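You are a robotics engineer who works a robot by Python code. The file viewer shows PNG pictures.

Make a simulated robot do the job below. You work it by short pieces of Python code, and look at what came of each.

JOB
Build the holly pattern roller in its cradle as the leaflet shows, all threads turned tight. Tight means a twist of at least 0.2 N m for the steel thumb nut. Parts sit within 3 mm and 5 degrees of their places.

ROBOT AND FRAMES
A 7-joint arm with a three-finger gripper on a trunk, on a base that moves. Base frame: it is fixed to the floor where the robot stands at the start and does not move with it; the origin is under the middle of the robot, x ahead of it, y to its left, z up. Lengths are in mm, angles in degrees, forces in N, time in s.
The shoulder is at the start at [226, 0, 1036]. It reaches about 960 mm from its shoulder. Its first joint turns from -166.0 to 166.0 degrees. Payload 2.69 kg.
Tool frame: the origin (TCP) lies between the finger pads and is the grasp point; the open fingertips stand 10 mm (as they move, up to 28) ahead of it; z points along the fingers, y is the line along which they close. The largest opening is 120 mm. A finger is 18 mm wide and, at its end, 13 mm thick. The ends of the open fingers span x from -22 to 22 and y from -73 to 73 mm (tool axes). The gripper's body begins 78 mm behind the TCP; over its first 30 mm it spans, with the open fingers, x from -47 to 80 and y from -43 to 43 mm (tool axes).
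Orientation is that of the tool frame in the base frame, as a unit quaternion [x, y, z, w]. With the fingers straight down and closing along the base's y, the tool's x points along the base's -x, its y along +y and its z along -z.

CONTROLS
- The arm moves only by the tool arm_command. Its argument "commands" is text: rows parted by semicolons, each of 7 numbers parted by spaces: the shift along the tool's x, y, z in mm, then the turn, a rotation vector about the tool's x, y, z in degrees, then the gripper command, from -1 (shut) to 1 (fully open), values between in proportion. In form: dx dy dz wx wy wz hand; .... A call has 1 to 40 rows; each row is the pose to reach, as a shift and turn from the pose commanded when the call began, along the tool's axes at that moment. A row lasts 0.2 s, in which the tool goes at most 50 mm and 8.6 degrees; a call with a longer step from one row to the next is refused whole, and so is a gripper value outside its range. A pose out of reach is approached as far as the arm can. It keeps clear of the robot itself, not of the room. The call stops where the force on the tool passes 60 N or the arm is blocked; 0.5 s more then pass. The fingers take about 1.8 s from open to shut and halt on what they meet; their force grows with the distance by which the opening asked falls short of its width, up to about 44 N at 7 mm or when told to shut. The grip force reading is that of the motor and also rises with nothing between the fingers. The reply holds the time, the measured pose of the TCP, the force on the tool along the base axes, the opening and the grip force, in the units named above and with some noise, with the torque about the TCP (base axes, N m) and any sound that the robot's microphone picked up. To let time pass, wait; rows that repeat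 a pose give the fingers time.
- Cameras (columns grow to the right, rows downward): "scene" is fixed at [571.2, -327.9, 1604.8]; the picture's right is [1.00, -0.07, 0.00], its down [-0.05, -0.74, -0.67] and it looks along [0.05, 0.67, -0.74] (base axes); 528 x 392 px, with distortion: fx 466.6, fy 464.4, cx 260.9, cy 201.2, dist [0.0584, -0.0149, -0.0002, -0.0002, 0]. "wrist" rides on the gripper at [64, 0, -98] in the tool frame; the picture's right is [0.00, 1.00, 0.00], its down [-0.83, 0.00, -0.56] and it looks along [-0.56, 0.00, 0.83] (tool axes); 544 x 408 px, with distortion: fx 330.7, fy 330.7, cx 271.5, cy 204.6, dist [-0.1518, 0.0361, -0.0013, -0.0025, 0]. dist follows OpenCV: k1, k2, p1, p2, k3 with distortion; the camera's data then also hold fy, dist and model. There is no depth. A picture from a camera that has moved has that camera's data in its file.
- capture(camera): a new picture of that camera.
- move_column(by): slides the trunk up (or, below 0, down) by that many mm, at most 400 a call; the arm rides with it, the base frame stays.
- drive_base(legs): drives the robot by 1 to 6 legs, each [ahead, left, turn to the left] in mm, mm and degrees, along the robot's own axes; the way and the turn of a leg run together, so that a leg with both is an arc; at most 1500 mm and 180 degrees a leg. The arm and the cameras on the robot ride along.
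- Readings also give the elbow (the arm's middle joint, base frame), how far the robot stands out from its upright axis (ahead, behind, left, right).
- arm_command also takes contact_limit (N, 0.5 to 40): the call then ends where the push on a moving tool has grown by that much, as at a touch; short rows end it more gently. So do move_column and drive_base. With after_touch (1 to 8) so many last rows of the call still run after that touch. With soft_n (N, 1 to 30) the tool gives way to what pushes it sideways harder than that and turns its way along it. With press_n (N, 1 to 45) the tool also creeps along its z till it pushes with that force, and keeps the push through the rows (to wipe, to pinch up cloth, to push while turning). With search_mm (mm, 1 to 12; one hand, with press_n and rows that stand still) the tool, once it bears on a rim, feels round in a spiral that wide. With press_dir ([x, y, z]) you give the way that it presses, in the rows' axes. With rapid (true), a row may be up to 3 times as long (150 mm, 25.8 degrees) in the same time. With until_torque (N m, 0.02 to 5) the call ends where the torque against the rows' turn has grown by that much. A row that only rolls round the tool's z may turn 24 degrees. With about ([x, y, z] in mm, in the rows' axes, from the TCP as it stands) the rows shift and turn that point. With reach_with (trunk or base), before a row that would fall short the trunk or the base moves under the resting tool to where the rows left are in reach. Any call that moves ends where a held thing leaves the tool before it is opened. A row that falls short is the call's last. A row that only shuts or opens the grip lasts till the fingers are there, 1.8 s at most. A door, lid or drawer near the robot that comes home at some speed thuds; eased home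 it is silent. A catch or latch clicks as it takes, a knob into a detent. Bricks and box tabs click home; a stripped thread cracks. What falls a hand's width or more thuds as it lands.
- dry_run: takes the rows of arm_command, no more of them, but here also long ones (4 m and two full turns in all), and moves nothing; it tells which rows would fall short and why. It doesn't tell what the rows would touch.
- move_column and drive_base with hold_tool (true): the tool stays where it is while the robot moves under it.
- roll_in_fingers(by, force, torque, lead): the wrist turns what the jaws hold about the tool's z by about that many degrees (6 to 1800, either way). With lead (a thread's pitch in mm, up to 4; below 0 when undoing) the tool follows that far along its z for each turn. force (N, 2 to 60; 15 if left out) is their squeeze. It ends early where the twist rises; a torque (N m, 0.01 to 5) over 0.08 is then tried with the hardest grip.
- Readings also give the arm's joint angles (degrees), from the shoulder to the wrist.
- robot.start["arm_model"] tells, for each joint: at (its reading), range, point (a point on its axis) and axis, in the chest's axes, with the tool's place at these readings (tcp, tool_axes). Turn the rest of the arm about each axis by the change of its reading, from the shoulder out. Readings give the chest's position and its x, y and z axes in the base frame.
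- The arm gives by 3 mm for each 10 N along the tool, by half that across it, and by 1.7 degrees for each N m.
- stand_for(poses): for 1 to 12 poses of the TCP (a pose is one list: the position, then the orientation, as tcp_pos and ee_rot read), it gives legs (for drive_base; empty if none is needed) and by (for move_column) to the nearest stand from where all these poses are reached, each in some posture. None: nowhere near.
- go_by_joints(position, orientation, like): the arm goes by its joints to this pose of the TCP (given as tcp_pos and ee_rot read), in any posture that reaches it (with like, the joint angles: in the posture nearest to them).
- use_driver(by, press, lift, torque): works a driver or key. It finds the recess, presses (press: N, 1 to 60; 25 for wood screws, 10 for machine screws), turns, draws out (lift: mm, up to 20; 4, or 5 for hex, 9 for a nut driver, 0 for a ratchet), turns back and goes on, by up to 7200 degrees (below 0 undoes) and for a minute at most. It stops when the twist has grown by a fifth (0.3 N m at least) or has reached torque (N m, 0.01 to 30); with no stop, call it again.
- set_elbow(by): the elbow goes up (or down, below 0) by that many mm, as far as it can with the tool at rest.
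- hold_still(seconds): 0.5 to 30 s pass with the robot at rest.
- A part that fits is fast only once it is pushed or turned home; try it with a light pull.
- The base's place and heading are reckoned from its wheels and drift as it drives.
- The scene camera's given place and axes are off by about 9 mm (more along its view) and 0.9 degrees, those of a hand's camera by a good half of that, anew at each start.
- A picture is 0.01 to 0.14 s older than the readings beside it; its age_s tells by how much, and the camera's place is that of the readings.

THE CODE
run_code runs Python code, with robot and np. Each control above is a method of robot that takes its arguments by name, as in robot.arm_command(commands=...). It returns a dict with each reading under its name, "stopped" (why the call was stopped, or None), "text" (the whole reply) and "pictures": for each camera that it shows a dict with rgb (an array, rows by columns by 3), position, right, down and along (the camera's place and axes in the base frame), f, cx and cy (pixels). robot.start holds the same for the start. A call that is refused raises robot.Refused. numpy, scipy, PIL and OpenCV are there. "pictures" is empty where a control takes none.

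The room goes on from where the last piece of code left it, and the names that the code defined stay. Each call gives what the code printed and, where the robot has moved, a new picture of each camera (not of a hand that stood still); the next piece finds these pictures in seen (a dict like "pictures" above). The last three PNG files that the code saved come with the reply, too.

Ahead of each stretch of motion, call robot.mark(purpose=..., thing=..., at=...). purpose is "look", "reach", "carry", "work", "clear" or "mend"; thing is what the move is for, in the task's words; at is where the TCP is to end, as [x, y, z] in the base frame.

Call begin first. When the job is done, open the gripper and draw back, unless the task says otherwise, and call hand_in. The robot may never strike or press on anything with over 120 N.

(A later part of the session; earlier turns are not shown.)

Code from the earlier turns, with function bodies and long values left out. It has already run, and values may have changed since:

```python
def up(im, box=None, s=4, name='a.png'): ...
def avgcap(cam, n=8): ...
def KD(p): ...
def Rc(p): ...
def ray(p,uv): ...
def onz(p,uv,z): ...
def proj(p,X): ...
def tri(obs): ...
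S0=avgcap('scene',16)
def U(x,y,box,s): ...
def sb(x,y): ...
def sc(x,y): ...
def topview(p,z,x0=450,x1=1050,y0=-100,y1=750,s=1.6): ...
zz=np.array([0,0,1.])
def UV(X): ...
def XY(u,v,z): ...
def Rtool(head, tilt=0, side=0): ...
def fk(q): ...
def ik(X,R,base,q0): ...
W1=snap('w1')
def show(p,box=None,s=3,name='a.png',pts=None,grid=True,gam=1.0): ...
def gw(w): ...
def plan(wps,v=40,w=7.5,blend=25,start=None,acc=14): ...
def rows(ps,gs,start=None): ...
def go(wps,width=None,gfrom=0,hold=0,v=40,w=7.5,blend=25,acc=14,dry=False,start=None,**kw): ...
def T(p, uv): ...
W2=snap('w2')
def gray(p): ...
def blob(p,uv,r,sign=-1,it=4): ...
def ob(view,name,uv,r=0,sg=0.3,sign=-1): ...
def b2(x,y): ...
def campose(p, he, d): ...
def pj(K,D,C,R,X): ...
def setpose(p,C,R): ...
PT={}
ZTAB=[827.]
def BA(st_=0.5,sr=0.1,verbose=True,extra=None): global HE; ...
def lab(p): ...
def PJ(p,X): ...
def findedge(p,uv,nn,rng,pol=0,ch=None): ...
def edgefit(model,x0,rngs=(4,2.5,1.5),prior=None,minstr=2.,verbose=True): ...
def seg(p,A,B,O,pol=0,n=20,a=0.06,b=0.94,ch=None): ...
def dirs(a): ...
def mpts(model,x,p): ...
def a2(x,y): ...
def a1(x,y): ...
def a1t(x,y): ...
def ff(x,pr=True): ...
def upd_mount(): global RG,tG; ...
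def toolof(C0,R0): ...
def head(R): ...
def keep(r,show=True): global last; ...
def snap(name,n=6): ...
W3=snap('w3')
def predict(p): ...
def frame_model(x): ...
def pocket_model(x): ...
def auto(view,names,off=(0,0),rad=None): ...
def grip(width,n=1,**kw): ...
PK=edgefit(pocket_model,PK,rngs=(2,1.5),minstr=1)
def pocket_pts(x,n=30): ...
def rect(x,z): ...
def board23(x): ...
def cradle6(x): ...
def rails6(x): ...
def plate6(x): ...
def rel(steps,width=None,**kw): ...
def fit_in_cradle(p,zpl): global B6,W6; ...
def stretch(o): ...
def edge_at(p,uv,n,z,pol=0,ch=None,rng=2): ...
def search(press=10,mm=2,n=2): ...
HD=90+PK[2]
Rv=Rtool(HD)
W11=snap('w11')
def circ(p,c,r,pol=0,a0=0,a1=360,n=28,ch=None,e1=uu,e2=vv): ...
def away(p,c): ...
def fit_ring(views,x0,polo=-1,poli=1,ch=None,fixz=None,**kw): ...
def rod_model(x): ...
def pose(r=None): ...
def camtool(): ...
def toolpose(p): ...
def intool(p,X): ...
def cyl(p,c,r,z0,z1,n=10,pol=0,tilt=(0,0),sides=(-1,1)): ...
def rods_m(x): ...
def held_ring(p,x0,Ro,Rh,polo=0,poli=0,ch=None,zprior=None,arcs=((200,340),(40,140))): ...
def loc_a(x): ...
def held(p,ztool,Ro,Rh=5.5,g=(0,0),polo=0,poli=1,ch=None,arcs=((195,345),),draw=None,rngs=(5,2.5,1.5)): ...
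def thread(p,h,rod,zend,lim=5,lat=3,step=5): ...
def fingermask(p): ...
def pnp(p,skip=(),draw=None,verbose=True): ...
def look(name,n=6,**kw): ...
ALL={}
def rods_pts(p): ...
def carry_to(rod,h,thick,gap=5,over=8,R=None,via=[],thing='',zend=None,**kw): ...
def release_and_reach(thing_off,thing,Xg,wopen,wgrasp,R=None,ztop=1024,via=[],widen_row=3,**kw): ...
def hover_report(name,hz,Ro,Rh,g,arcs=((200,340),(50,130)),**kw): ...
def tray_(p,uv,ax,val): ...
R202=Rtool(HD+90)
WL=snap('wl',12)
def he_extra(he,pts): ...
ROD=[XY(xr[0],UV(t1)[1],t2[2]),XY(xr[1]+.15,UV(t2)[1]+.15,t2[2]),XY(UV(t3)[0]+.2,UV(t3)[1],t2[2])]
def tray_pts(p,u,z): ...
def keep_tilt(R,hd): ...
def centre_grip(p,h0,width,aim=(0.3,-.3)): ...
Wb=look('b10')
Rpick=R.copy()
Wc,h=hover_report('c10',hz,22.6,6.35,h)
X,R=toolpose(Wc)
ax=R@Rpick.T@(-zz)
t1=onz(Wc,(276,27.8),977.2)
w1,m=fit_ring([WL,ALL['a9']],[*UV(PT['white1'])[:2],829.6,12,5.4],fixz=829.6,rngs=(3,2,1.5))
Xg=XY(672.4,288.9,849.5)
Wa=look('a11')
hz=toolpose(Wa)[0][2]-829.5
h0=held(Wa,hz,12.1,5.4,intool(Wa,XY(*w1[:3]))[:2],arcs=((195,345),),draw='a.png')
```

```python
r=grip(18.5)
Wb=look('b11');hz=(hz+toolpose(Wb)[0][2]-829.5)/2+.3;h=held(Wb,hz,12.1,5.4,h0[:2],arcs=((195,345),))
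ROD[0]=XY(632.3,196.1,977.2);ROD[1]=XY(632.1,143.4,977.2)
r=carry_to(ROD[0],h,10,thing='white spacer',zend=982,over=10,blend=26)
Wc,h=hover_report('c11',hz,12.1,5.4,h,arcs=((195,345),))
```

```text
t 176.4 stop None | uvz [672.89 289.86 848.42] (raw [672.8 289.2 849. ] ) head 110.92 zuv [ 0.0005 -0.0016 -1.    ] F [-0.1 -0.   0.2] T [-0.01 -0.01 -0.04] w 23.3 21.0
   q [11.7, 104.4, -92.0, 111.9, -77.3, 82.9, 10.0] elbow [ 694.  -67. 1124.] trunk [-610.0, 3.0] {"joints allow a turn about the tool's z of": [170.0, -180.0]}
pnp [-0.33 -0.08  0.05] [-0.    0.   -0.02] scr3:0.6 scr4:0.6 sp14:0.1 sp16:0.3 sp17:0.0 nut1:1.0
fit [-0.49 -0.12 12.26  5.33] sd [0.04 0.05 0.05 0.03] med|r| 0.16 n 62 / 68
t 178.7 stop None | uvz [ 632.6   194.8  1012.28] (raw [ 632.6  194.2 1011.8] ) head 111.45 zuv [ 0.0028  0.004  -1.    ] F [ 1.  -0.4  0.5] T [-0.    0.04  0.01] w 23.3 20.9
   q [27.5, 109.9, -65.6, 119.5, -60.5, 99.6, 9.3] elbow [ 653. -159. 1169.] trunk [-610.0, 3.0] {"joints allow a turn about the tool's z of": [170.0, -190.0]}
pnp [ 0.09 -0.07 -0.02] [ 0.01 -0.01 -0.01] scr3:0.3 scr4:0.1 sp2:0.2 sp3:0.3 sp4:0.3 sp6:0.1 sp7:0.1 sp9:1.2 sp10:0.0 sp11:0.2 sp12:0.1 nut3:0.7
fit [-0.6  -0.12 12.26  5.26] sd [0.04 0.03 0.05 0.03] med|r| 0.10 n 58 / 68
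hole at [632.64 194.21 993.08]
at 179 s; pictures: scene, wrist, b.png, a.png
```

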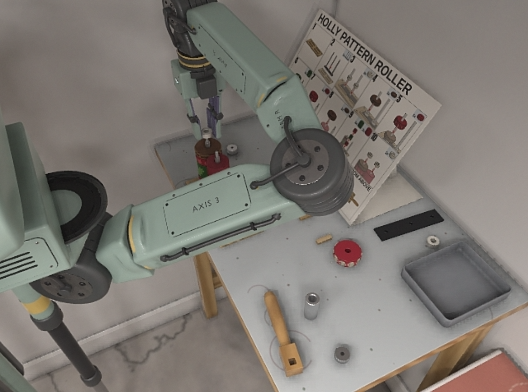

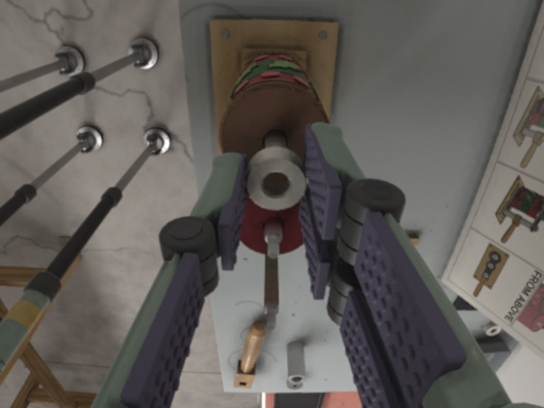

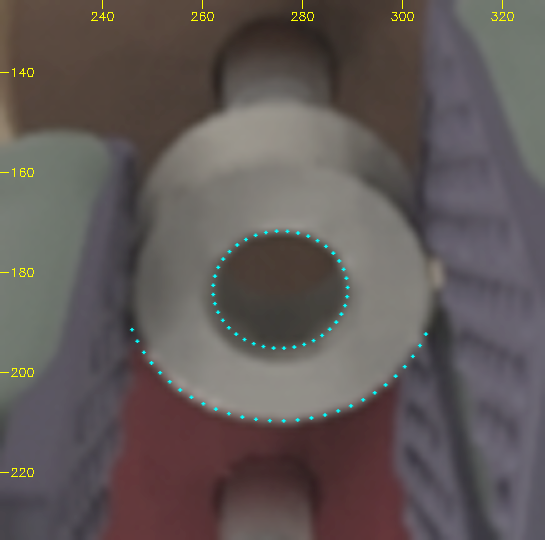

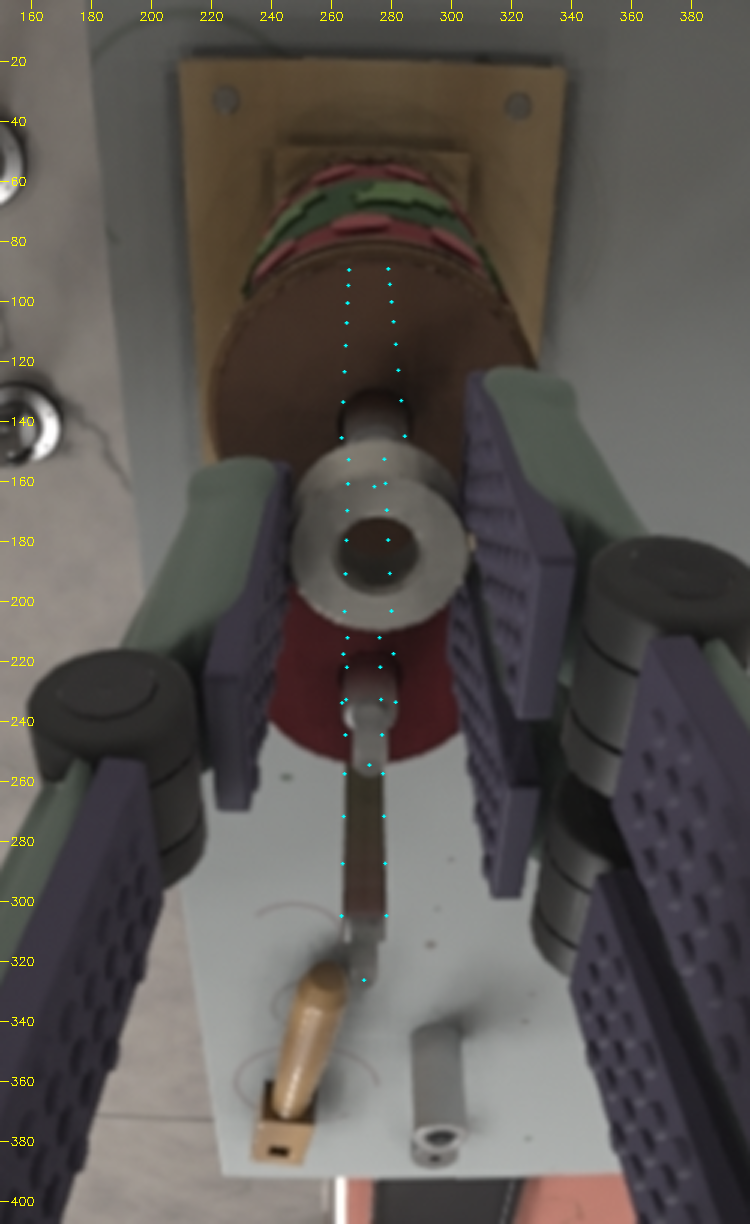

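```python
r=thread(Wc,h-[.25,0,0],ROD[0],977,lat=3,step=4)
X4,e=tri([(W1,np.array((269.8,310.4))),(W2,np.array((190,317.2))),(W11,np.array((502.5,307))),(S0,sc(812,242))]);print(UV(X4),e)
w4,m=fit_ring([W1,W2,W11,ALL['c2']],[*UV(X4)[:2],829.6,12,5.3],rngs=(3,2,1.5))
print('back edge',UV(onz(W1,[(200,335),(290,336),(360,335.5)],ZTAB[0])).round(0).tolist(),UV(onz(S0,[sc(735,5),sc(1180,470)],ZTAB[0])).round(0).tolist())
print('tray left',UV(onz(W1,[(246.5,272),(248.5,330)],850)).round(0).tolist(),UV(onz(W1,[(246.5,272),(248.5,330)],843)).round(0).tolist())
print('stand',UV(onz(W1,[(335,333),(355,250)],ZTAB[0])).round(0).tolist())
for n,a,b,c in [('h1',(316.7,276.3),(229.5,285),sc(625,207)),('h2',(309,304),(228.8,311.4),sc(724,174)),('h3',(303,325),(228.3,333),sc(808,146))]:
    print(n,UV(onz(W1,a,823.6)).round(1),UV(onz(W2,b,823.6)).round(1),UV(onz(S0,c,823.6)).round(1))
X0=XY(611.65,326.71,961.79);R0=R202
for uv in [(125,68),(133,80),(141,62)]:
    o=R0.T@(S0['position']-X0);d=R0.T@ray(S0,uv);print(uv,[(o+d*(yy-o[1])/d[1]).round(0) for yy in (-15,0,15)])
show(W1,(250,250,370,345),9,'a.png',gam=.6,pts=mpts(m,w4,W1));show(W2,(170,260,270,350),9,'b.png',gam=.6,pts=mpts(m,w4,W2))
```

```text
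corr [-0.34  2.14] dz -35.3
t 181.6 stop stopped in row 11: the force on the tool changed by as much as was asked; the commanded pose now lies on the row's line, as far along as the tool got | uvz [632.67 196.65 981.32] (raw [632.5 197.6 981.4] ) head 111.44 zuv [ 0.0027  0.0027 -1.    ] F [-0.1 -0.8  1.1] T [-0.01 -0.02  0.  ] w 23.3 20.7
   q [27.4, 108.1, -69.0, 122.2, -63.6, 96.9, 10.2] elbow [ 661. -159. 1159.] trunk [-610.0, 3.0] {"joints allow a turn about the tool's z of": [170.0, -190.0], 'stopped in row 11': "the force on the tool changed by as much as was asked; the commanded pose now lies on the row's line, as far along as the tool got"}
[ 973.56476236 -149.72055068  828.64633263] [array([0.2, 0.1]), array([0.4, 0. ]), array([0.1, 0.4]), array([0.1, 0.4])]
fit [ 974.1  -149.83  829.2    12.08    4.58] sd [0.18 0.11 0.14 0.1  0.08] med|r| 0.15 n 224 / 224
back edge [[1053.0, -267.0, 820.0], [1052.0, -115.0, 820.0], [1053.0, 4.0, 820.0]] [[1058.0, 11.0, 820.0], [1041.0, -323.0, 820.0]]
tray left [[872.0, -180.0, 850.0], [993.0, -181.0, 850.0]] [[879.0, -181.0, 843.0], [1003.0, -182.0, 843.0]]
stand [[1044.0, -40.0, 820.0], [861.0, -38.0, 820.0]]
h1 [905.6 -85.4 823.6] [907.5 -85.5 823.6] [907.3 -85.  823.6]
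h2 [964.5 -91.3 823.6] [964.7 -91.2 823.6] [967.4 -90.2 823.6]
h3 [1016.2  -96.6  823.6] [1018.9  -96.7  823.6] [1019.6  -94.7  823.6]
(125, 68) [array([  86.,  -15., -137.]), array([  84.,   -0., -128.]), array([  82.,   15., -120.])]
(133, 80) [array([  77.,  -15., -108.]), array([ 75.,   0., -99.]), array([ 73.,  15., -89.])]
(141, 62) [array([  54.,  -15., -142.]), array([  51.,    0., -133.]), array([  49.,   15., -124.])]
at 182 s; pictures: scene, wrist, a.png, b.png
```

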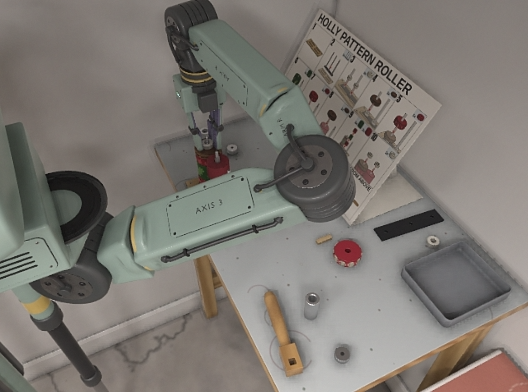

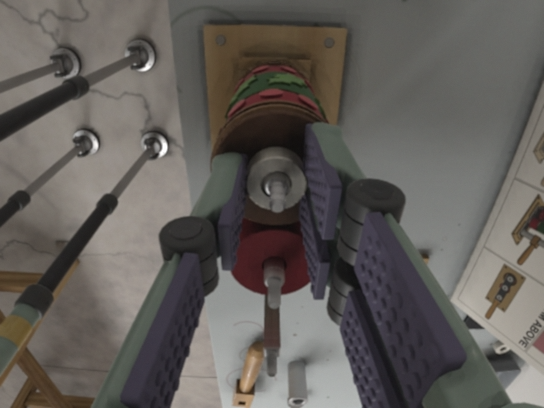

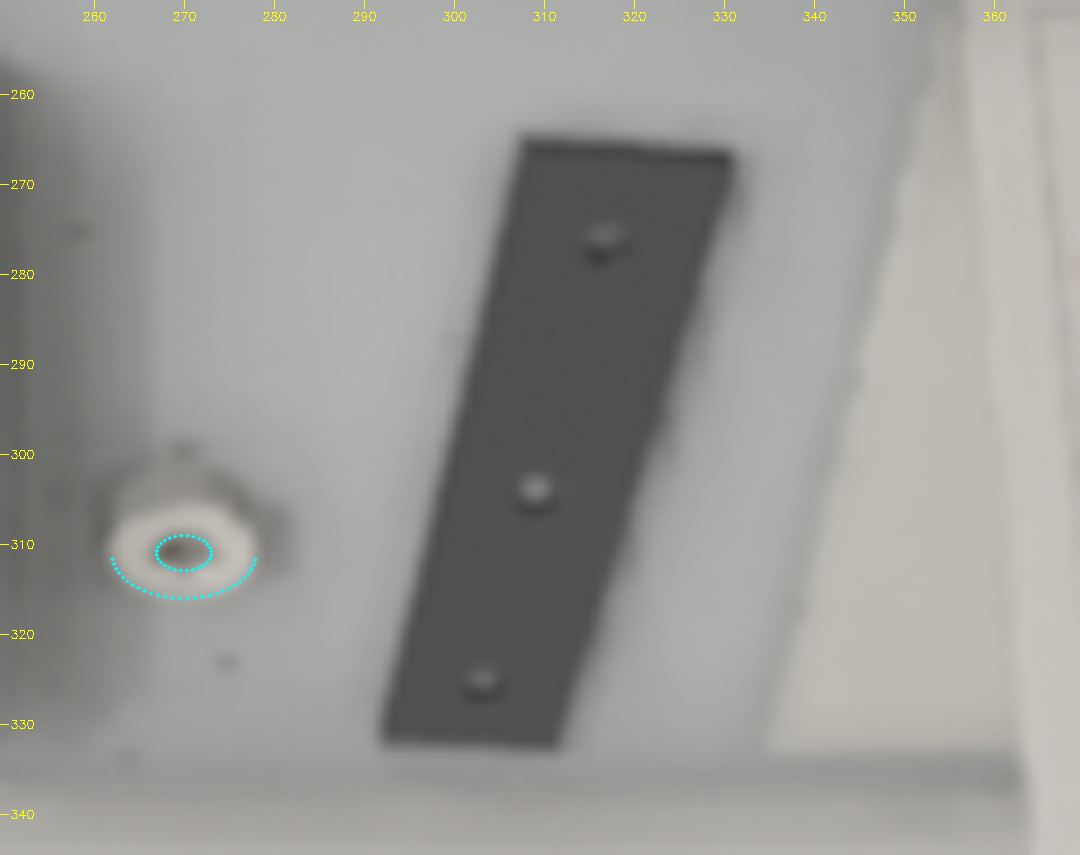

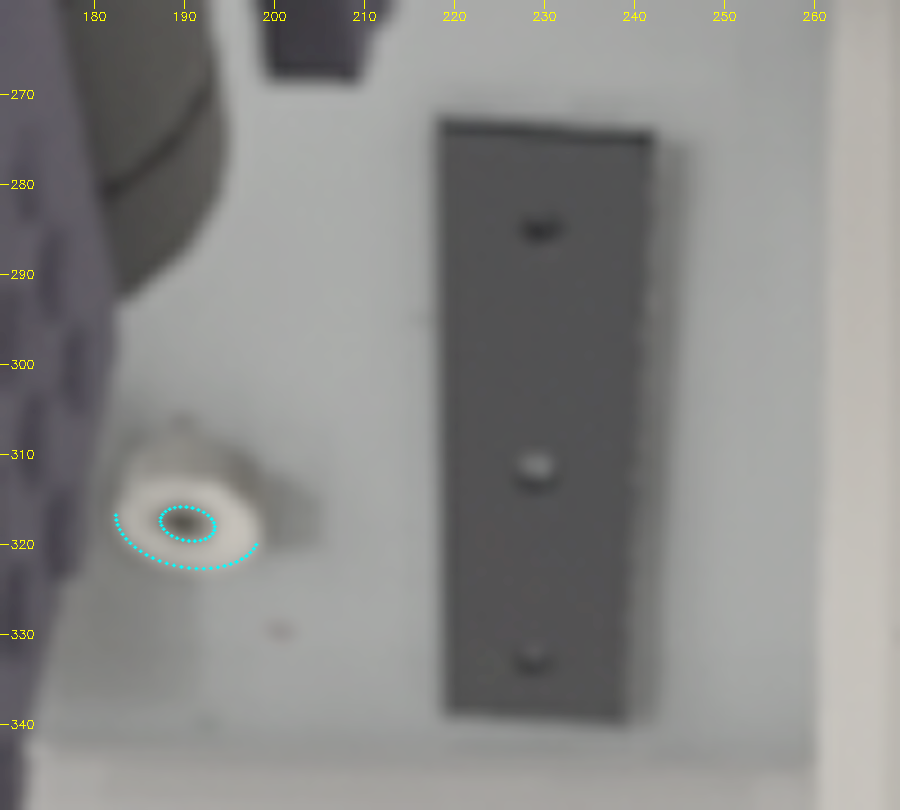

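```python
Xg=XY(974.1,-149.8,849.8)
X,R=pose();via=[(XY(700,80,1024),Rv),(XY(880,-148,985),Rv),(np.r_[Xg[:2],935],Rv)]
go([(np.r_[X[:2],1020],Rv)]+via+[(Xg,Rv)],dry=True)
r=release_and_reach('white spacer','white spacer',Xg,34,34,via=via,blend=34,ztop=1020)
Wa=look('a12');hz=toolpose(Wa)[0][2]-829.4
h0=held(Wa,hz,12.1,5.4,intool(Wa,XY(*w4[:3]))[:2],arcs=((195,345),),draw='a.png',rngs=(7,4,2,1.5))
```

```text
19 every row is in reach
t 182.1 stop None | uvz [632.66 196.66 981.27] (raw [632.5 197.6 981.4] ) head 111.44 zuv [ 0.0027  0.0027 -1.    ] F [ 0.  -0.3  0.1] T [ 0.01 -0.02  0.01] w 34.5 0.1
   q [27.4, 108.1, -69.0, 122.2, -63.6, 96.9, 10.2] elbow [ 661. -159. 1159.] trunk [-610.0, 3.0] {"joints allow a turn about the tool's z of": [170.0, -190.0]}
t 186.1 stop None | uvz [ 973.18 -149.41  850.47] (raw [ 973.3 -148.7  850.6] ) head 111.44 zuv [-0.0013 -0.0013 -1.    ] F [ 0.7  0.1 -0.1] T [ 0.01 -0.    0.  ] w 33.9 0.1
   q [43.5, 96.5, -90.9, 66.0, -83.8, 91.9, -67.1] elbow [ 630. -254. 1072.] trunk [-610.0, 3.0] {"joints allow a turn about the tool's z of": [240.0, -100.0]}
no features
fit [ 2.3  -0.44 12.18  5.31] sd [0.04 0.04 0.05 0.03] med|r| 0.12 n 60 / 68
at 186 s; pictures: scene, wrist, b.png, a.png
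```

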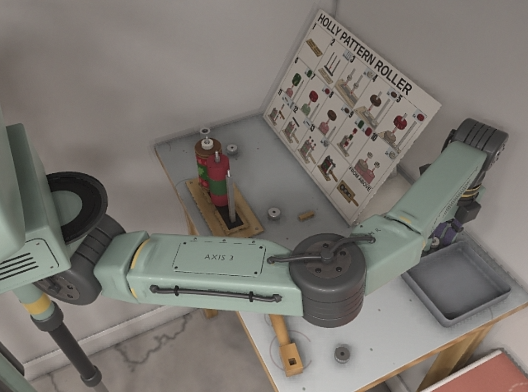

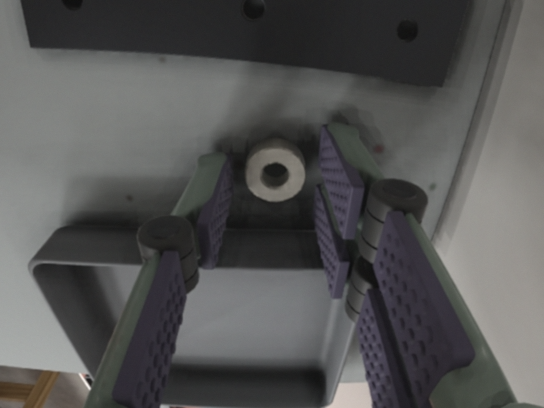

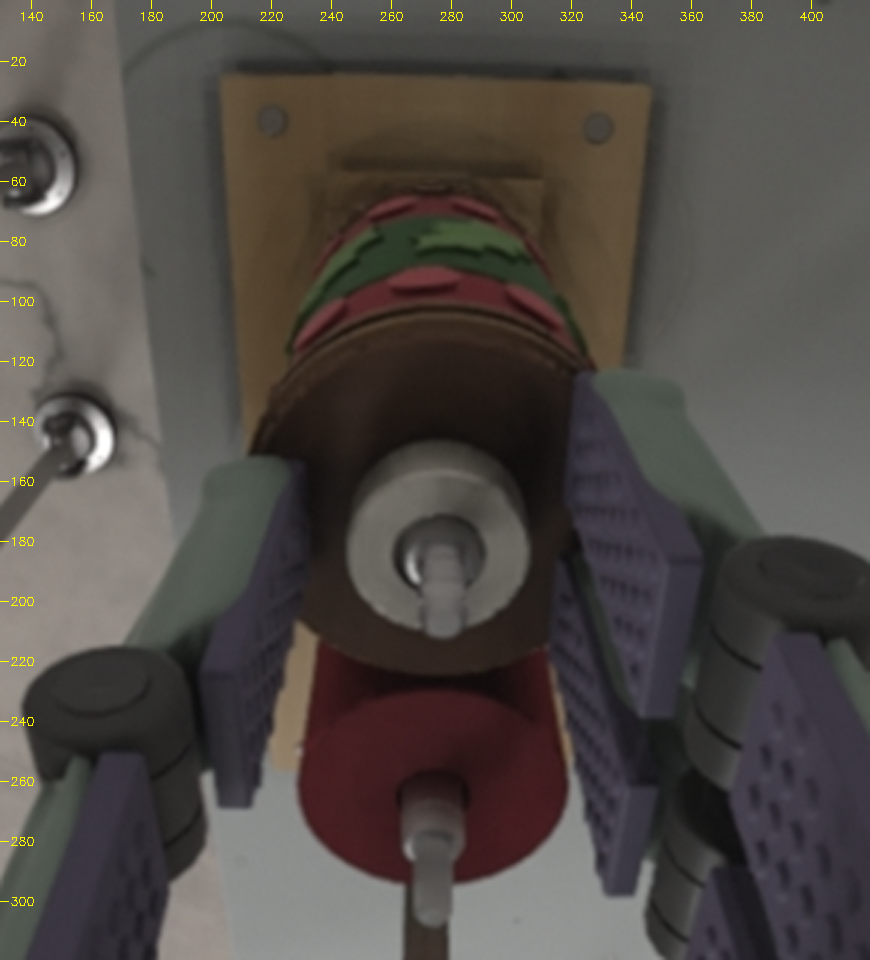

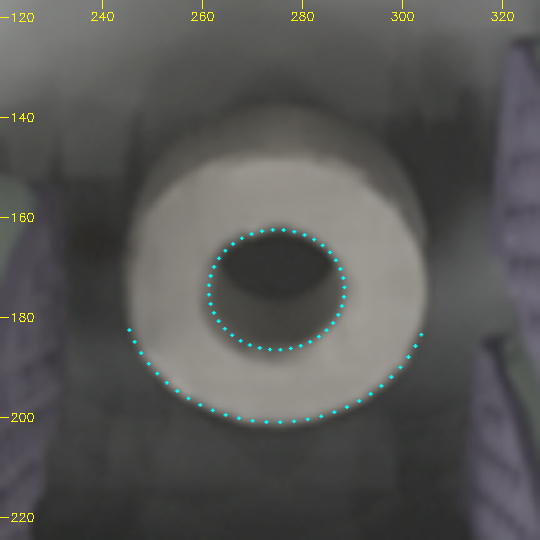

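```python
r=centre_grip(Wa,h0-[.2,0,0],18.5)
Wb=look('b12');hz=(hz+toolpose(Wb)[0][2]-829.4)/2;h=held(Wb,hz,12.1,5.4,(.3,-.3),arcs=((195,345),))
X,R=pose()
r=carry_to(ROD[1],h,10,thing='white spacer',zend=982,over=10,blend=34,via=[(np.r_[X[:2],935],Rv),(XY(880,-148,990),Rv),(XY(720,40,1022),Rv)])
Wc,h=hover_report('c12',hz,12.1,5.4,h,arcs=((195,345),))
```

```text
t 187.3 stop None | uvz [ 973.77 -146.88  851.53] (raw [ 973.2 -147.5  852.1] ) head 111.47 zuv [-0.0021 -0.0013 -1.    ] F [-0.6 -0.3 -0.6] T [0.02 0.01 0.01] w 23.2 21.1
   q [43.4, 96.5, -90.9, 66.2, -83.8, 91.9, -66.8] elbow [ 628. -252. 1072.] trunk [-610.0, 3.0] {"joints allow a turn about the tool's z of": [240.0, -100.0]}
no features
fit [-0.17 -0.05 12.19  5.28] sd [0.05 0.04 0.06 0.04] med|r| 0.12 n 54 / 68
t 191.2 stop None | uvz [ 632.56  144.07 1011.01] (raw [ 632.1  144.2 1010.9] ) head 111.39 zuv [-0.0015 -0.0019 -1.    ] F [-0.6  0.  -0.9] T [-0.   -0.01  0.01] w 23.2 21.0
   q [38.0, 111.6, -63.7, 124.0, -57.2, 97.9, 3.7] elbow [ 625. -212. 1180.] trunk [-610.0, 3.0] {"joints allow a turn about the tool's z of": [170.0, -180.0]}
pnp [ 0.37 -0.11  0.1 ] [ 0.02 -0.02  0.  ] sp2:0.1 sp3:0.2 sp6:0.1 sp9:0.6 sp11:0.2 sp12:0.2 nut3:0.8
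fit [-0.12  0.03 12.05  5.27] sd [0.05 0.04 0.06 0.04] med|r| 0.15 n 50 / 68
hole at [633.   143.82 989.5 ]
at 191 s; pictures: scene, wrist, b.png, a.png
```

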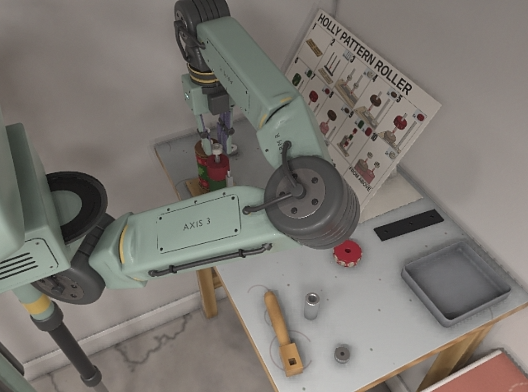

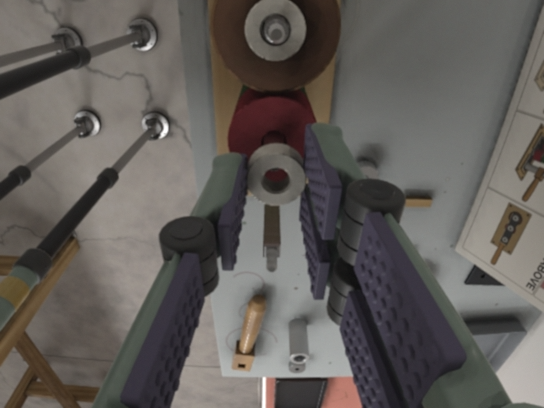

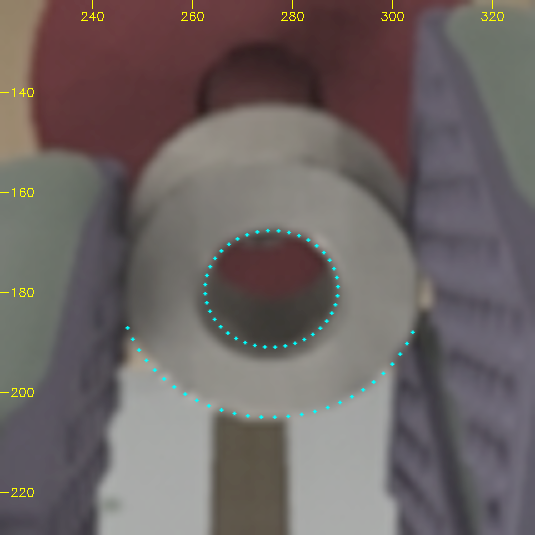

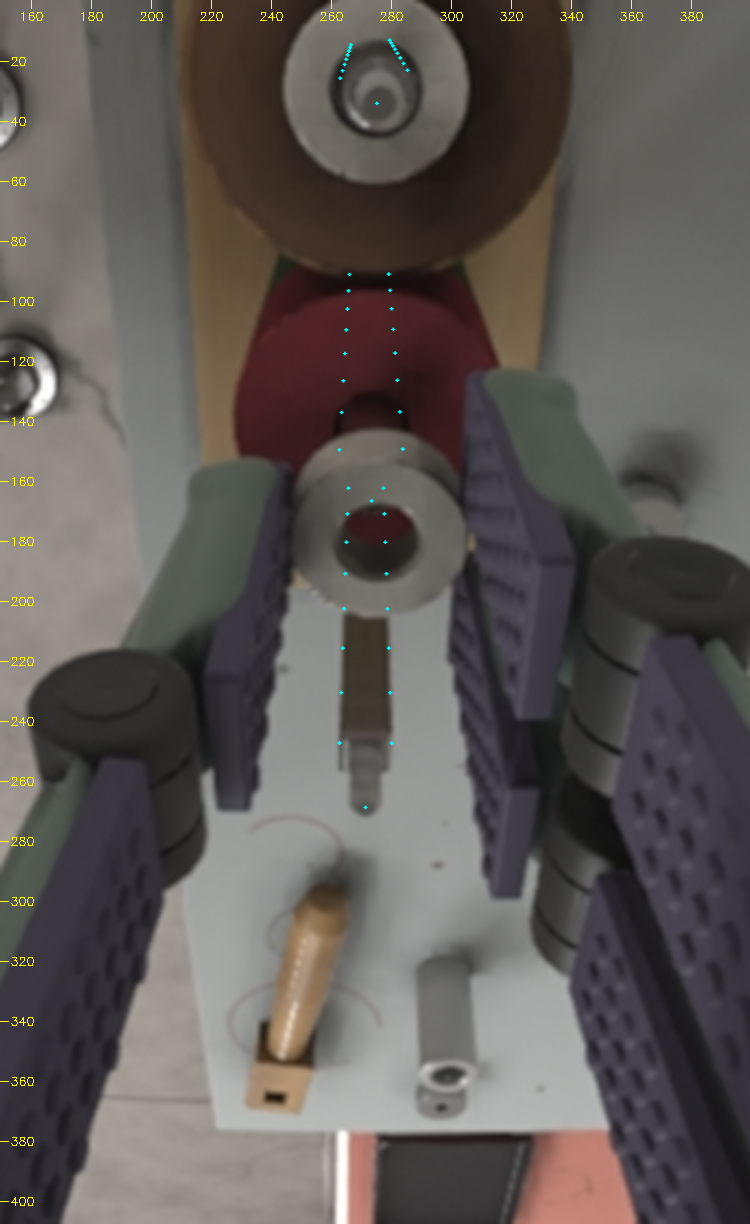

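```python
r=thread(Wc,h,XY(632.25,143.4,977),978,lat=3,step=4)
s1,m1=fit_ring([WL,ALL['a9'],ALL['a11']],[*UV(PT['sleeve1']),11.3,7],polo=-1,poli=1,rngs=(5,3,2,1.5))
s2,m2=fit_ring([W1,W2,W3,ALL['a3']],[*UV(PT['sleeve2']),11.3,7],polo=0,poli=1,rngs=(4,3,2,1.5))
show(ALL['a11'],(220,0,370,150),6,'a.png',pts=mpts(m1,s1,ALL['a11']),gam=.8)
p=Wc
def post_m(x):
    a,b=dirs(PK[2]);c=XY(x[0],82.9,0);o=[]
    for p,z0,z1 in ((Wc,925,958),(W11,880,955)):
        for s_ in(-1,1): o.append(seg(p,c+s_*x[1]/2*a+x[1]/2*b+zz*z0,c+s_*x[1]/2*a+x[1]/2*b+zz*z1,s_*a,1,12))
    return o
xp=edgefit(post_m,[631.4,10],rngs=(3,2,1.5))
show(Wc,(250,200,295,280),12,'b.png',pts=mpts(post_m,xp,Wc),gam=.7)
show(W1,(135,0,215,55),14,'c.png',gam=.7)
```

```text
corr [-0.75 -0.42] dz -33.1
t 193.8 stop stopped in row 10: the force on the tool changed by as much as was asked; the commanded pose now lies on the row's line, as far along as the tool got | uvz [631.43 144.14 984.18] (raw [631.4 144.6 983.6] ) head 111.47 zuv [-0.0017 -0.0006 -1.    ] F [0.5 0.9 0.6] T [-0.03  0.01 -0.01] w 23.2 21.6
   q [38.2, 110.1, -66.7, 126.8, -59.9, 95.4, 4.5] elbow [ 625. -213. 1170.] trunk [-609.0, 4.0] {"joints allow a turn about the tool's z of": [170.0, -180.0], 'stopped in row 10': "the force on the tool changed by as much as was asked; the commanded pose now lies on the row's line, as far along as the tool got"}
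fit [675.67 338.89 873.58  12.56   7.44] sd [0.02 0.03 0.12 0.03 0.02] med|r| 0.21 n 156 / 168
fit [ 668.74 -176.75  874.16   12.38    7.75] sd [0.04 0.06 0.06 0.06 0.04] med|r| 0.27 n 218 / 224
fit [631.55   9.7 ] sd [0.03 0.06] med|r| 0.06 n 48 / 48
at 194 s; pictures: scene, wrist, a.png, b.png, c.png
```

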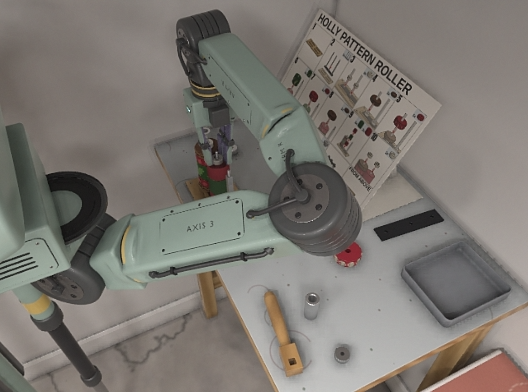

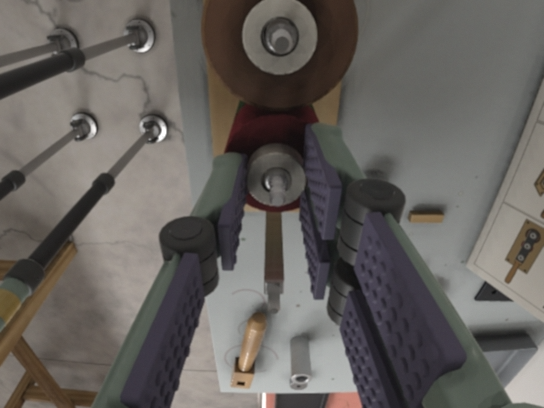

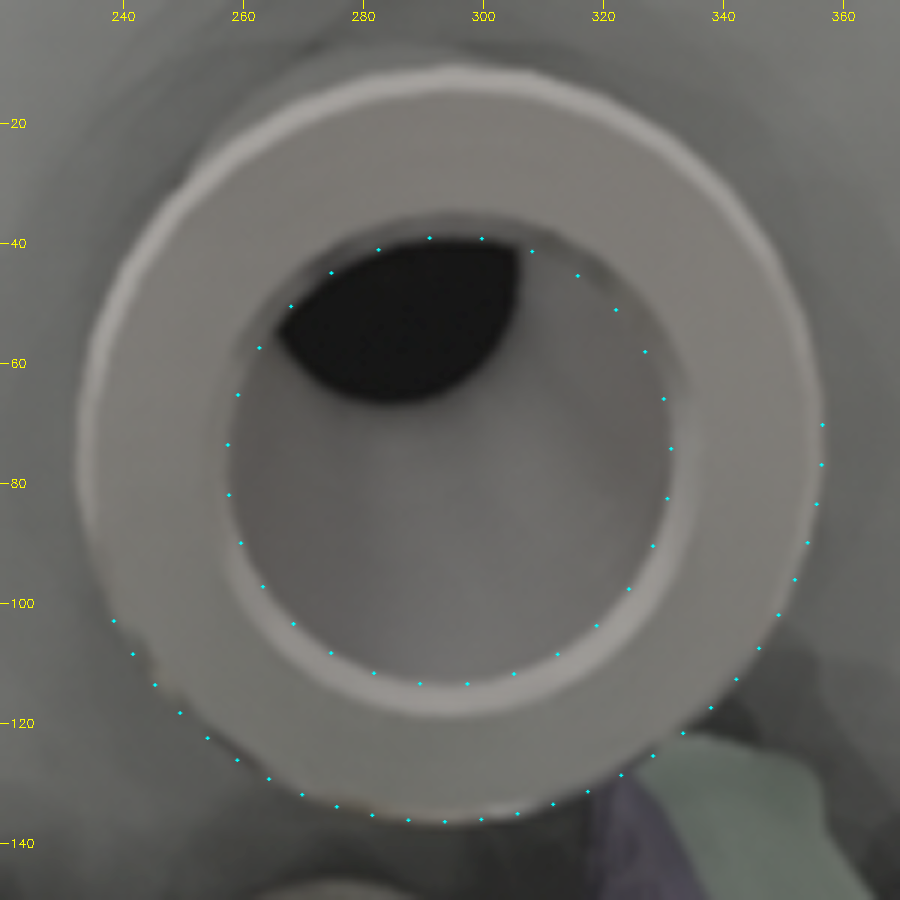

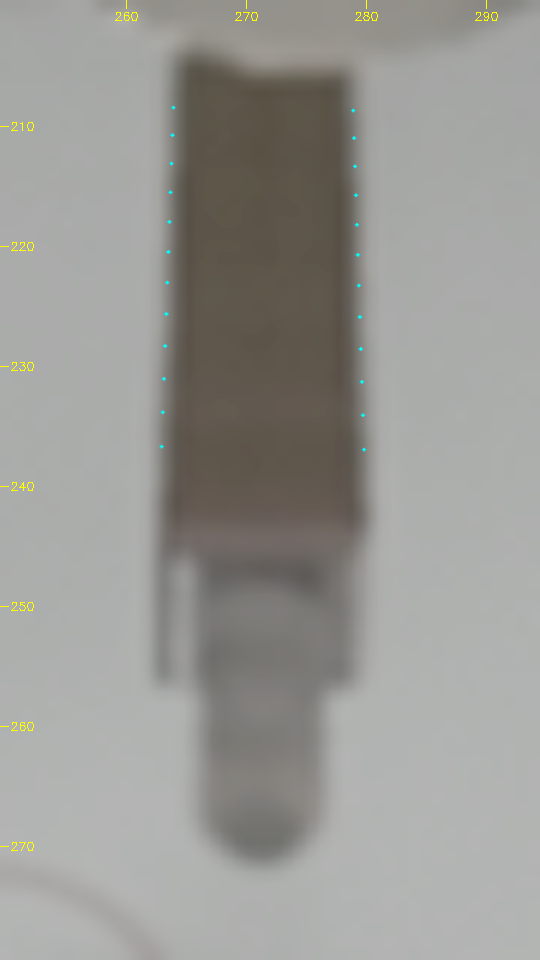

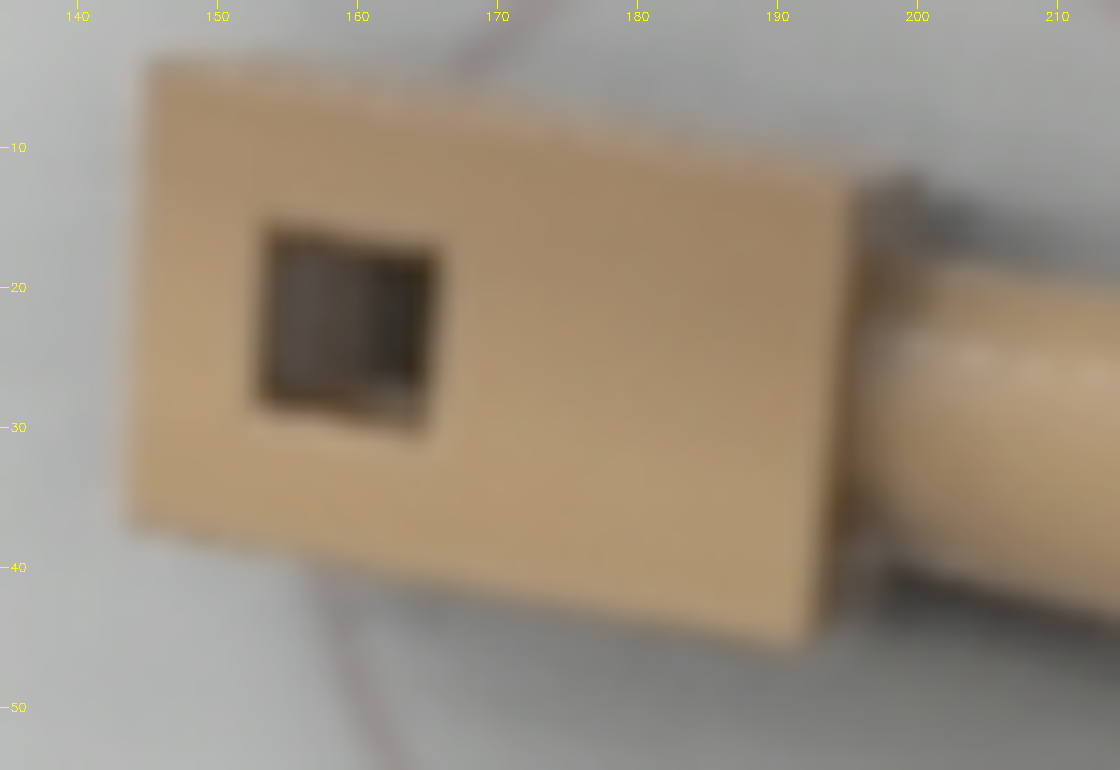

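```python
Xg=XY(668.7,-175.6,891.5)
r=release_and_reach('white spacer','steel sleeve',Xg,34,36,via=[(XY(655,-20,1020),Rv),(np.r_[Xg[:2],960],Rv)],blend=34,ztop=1020)
Wa=look('a13');hz=toolpose(Wa)[0][2]-874.1
h0=held(Wa,hz,12.5,7.5,intool(Wa,XY(*s2[:3]))[:2],arcs=((185,355),),poli=0,draw='a.png',rngs=(6,4,2,1.5))
```

```text
t 194.7 stop None | uvz [631.62 144.34 983.43] (raw [631.8 144.4 983.5] ) head 111.19 zuv [-0.0018 -0.0014 -1.    ] F [-0.  -0.1 -0. ] T [ 0.01  0.01 -0.02] w 34.1 0.1
   q [38.3, 110.1, -66.7, 126.8, -59.9, 95.4, 4.7] elbow [ 626. -211. 1168.] trunk [-609.0, 4.0] {"joints allow a turn about the tool's z of": [170.0, -180.0]}
t 197.8 stop None | uvz [ 668.5  -175.14  891.94] (raw [ 668.6 -174.5  891.6] ) head 111.28 zuv [ 0.0024  0.0024 -1.    ] F [0.5 0.7 0.6] T [ 0.    0.   -0.01] w 36.2 0.1
   q [90.1, 98.1, -77.2, 130.2, -75.4, 94.2, -47.9] elbow [ 379. -385. 1092.] trunk [-609.0, 4.0] {"joints allow a turn about the tool's z of": [120.0, -120.0]}
pnp [ 0.21 -0.86  0.1 ] [-0.03 -0.01 -0.01] sp8:1.3 nut3:0.2
fit [-0.27  0.06 11.91  8.23] sd [0.03 0.03 0.04 0.03] med|r| 0.11 n 67 / 68
at 198 s; pictures: scene, wrist, b.png, a.png
```

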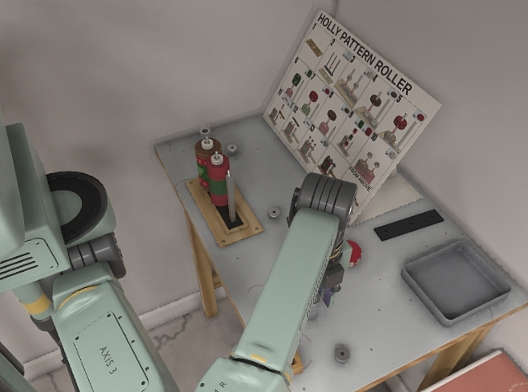

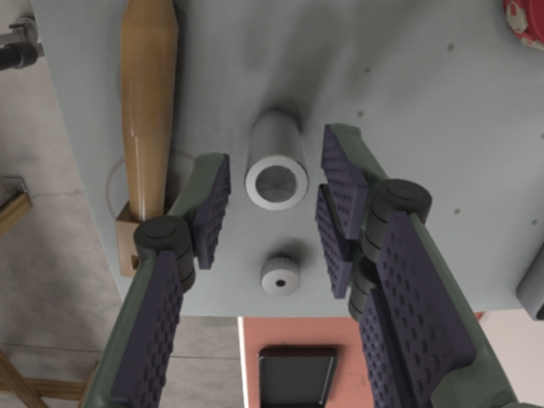

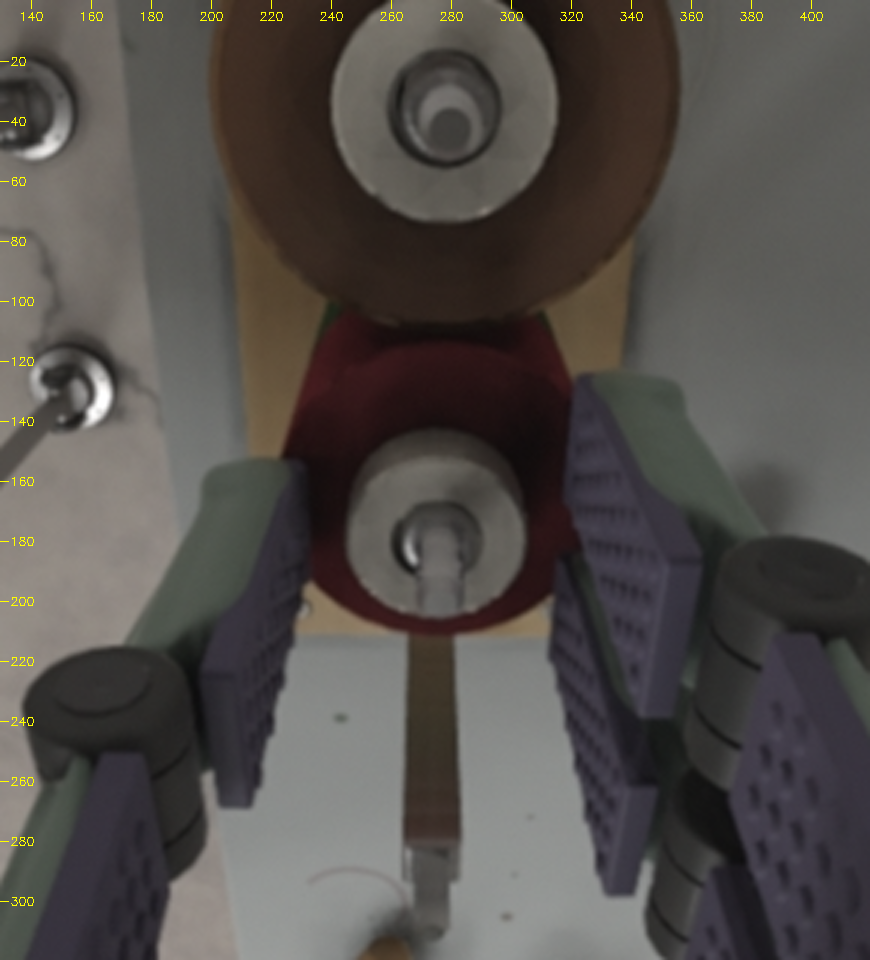

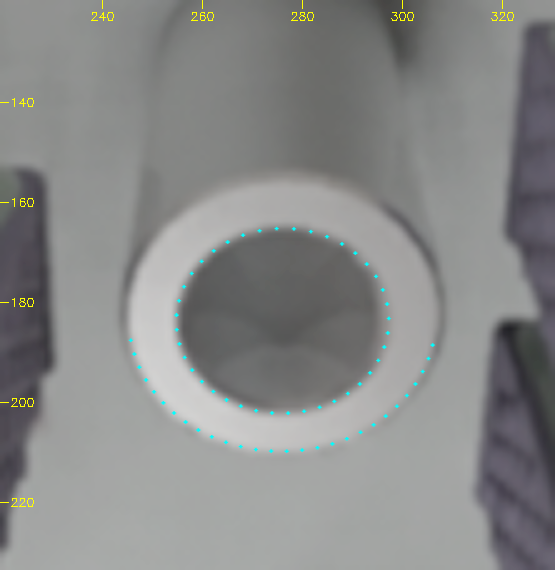

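```python
def held_cyl(p,top,Rr,Lz,pol=0,draw=None,fz=(0.25,0.95)):
    """fit the bottom end of a held cylinder (tool frame) from its flanks and near bottom rim"""
    X,R=toolpose(p);e1=-R[:,1];e2=R[:,0];ct=camtool()[0]
    def m(x):
        bot=np.array([x[0],x[1],top[2]+Lz]);o=[circ(p,X+R@bot,x[2],pol,35,145,20,e1=e1,e2=e2)]
        d=top[:2]-ct[:2];Ld=np.linalg.norm(d);d/=Ld;k=x[2]/Ld
        for s_ in(-1,1):
            O=np.r_[s_*np.array([-d[1],d[0]])*np.sqrt(1-k*k)-d*k,0]
            o.append(seg(p,X+R@(top+x[2]*O),X+R@(bot+x[2]*O),R@O,pol,14,*fz))
        return o
    x=edgefit(m,[top[0],top[1],Rr],rngs=(4,2.5,1.5),minstr=1)
    if draw:
        uv=mpts(m,x,p);show(p,(uv[:,0].min()-25,uv[:,1].min()-35,uv[:,0].max()+25,uv[:,1].max()+65),5,draw,pts=uv,gam=.7)
    return np.array([x[0],x[1],top[2]+Lz])
bt0=held_cyl(Wa,h0,12.5,54.5)
r=grip(19.5)
Wb=look('b13');h=held(Wb,hz,11.9,8.2,h0[:2],arcs=((185,355),),poli=0)
X,R=pose();Rpick=R.copy();ROD[2]=XY(631.55,82.9,977.2)
r=carry_to(ROD[2],h,54.5,R=keep_tilt(R,HD),thing='steel sleeve',zend=906,over=8,blend=30,via=[(np.r_[X[:2],950],R),(XY(648,-20,1062),R)])
Wc,h=hover_report('c13',hz,11.9,8.2,h,arcs=((185,355),),poli=0)
bt=held_cyl(Wc,h,12.5,54.5,draw='b.png')
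X,R=toolpose(Wc);ax=R@Rpick.T@(-zz);print('axis',UV(ax),'bottom',UV(X+R@h+54.5*ax),UV(X+R@bt),UV(ROD[2]))
```

```text
fit [-0.6  -0.15 12.58] sd [0.1  0.07 0.05] med|r| 0.23 n 42 / 48
t 198.8 stop None | uvz [ 668.51 -175.25  891.84] (raw [ 668.6 -174.6  891.5] ) head 111.28 zuv [ 0.0024  0.0023 -1.    ] F [-0.2  0.   0.2] T [ 0.03 -0.   -0.04] w 24.3 24.5
   q [90.1, 98.1, -77.2, 130.2, -75.4, 94.2, -47.9] elbow [ 379. -385. 1092.] trunk [-609.0, 4.0] {"joints allow a turn about the tool's z of": [120.0, -120.0]}
pnp [ 0.18 -0.88  0.11] [-0.03 -0.01 -0.01] sp8:1.3 nut3:0.2
fit [-0.14 -0.06 12.    8.25] sd [0.03 0.03 0.05 0.03] med|r| 0.11 n 65 / 68
t 201.6 stop None | uvz [ 632.68   82.73 1053.92] (raw [ 631.8   81.8 1054.3] ) head 111.27 zuv [ 0.0026  0.0027 -1.    ] F [-0.1 -0.5  0.5] T [-0.03  0.02 -0.01] w 24.3 25.0
   q [51.2, 115.1, -56.4, 123.5, -50.2, 100.5, -5.7] elbow [ 565. -261. 1200.] trunk [-609.0, 4.0] {"joints allow a turn about the tool's z of": [180.0, -170.0]}
pnp [-0.39 -0.22  0.25] [-0.02  0.02 -0.01] scr1:1.0 scr2:0.2 sp3:0.1 sp9:0.6 sp11:0.2 sp12:0.2 nut3:0.1
fit [-0.35 -0.09 12.05  8.11] sd [0.04 0.05 0.05 0.04] med|r| 0.23 n 59 / 68
hole at [ 632.17   82.19 1036.19]
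fit [-0.29 -0.08 12.56] sd [0.07 0.04 0.04] med|r| 0.05 n 44 / 48
axis [-0.00027922  0.0002641  -0.99999993] bottom [632.15902813  82.2061617  981.69249491] [632.30413219  82.38925424 981.69297209] [631.55  82.9  977.2 ]
at 202 s; pictures: scene, wrist, a.png, b.png
```

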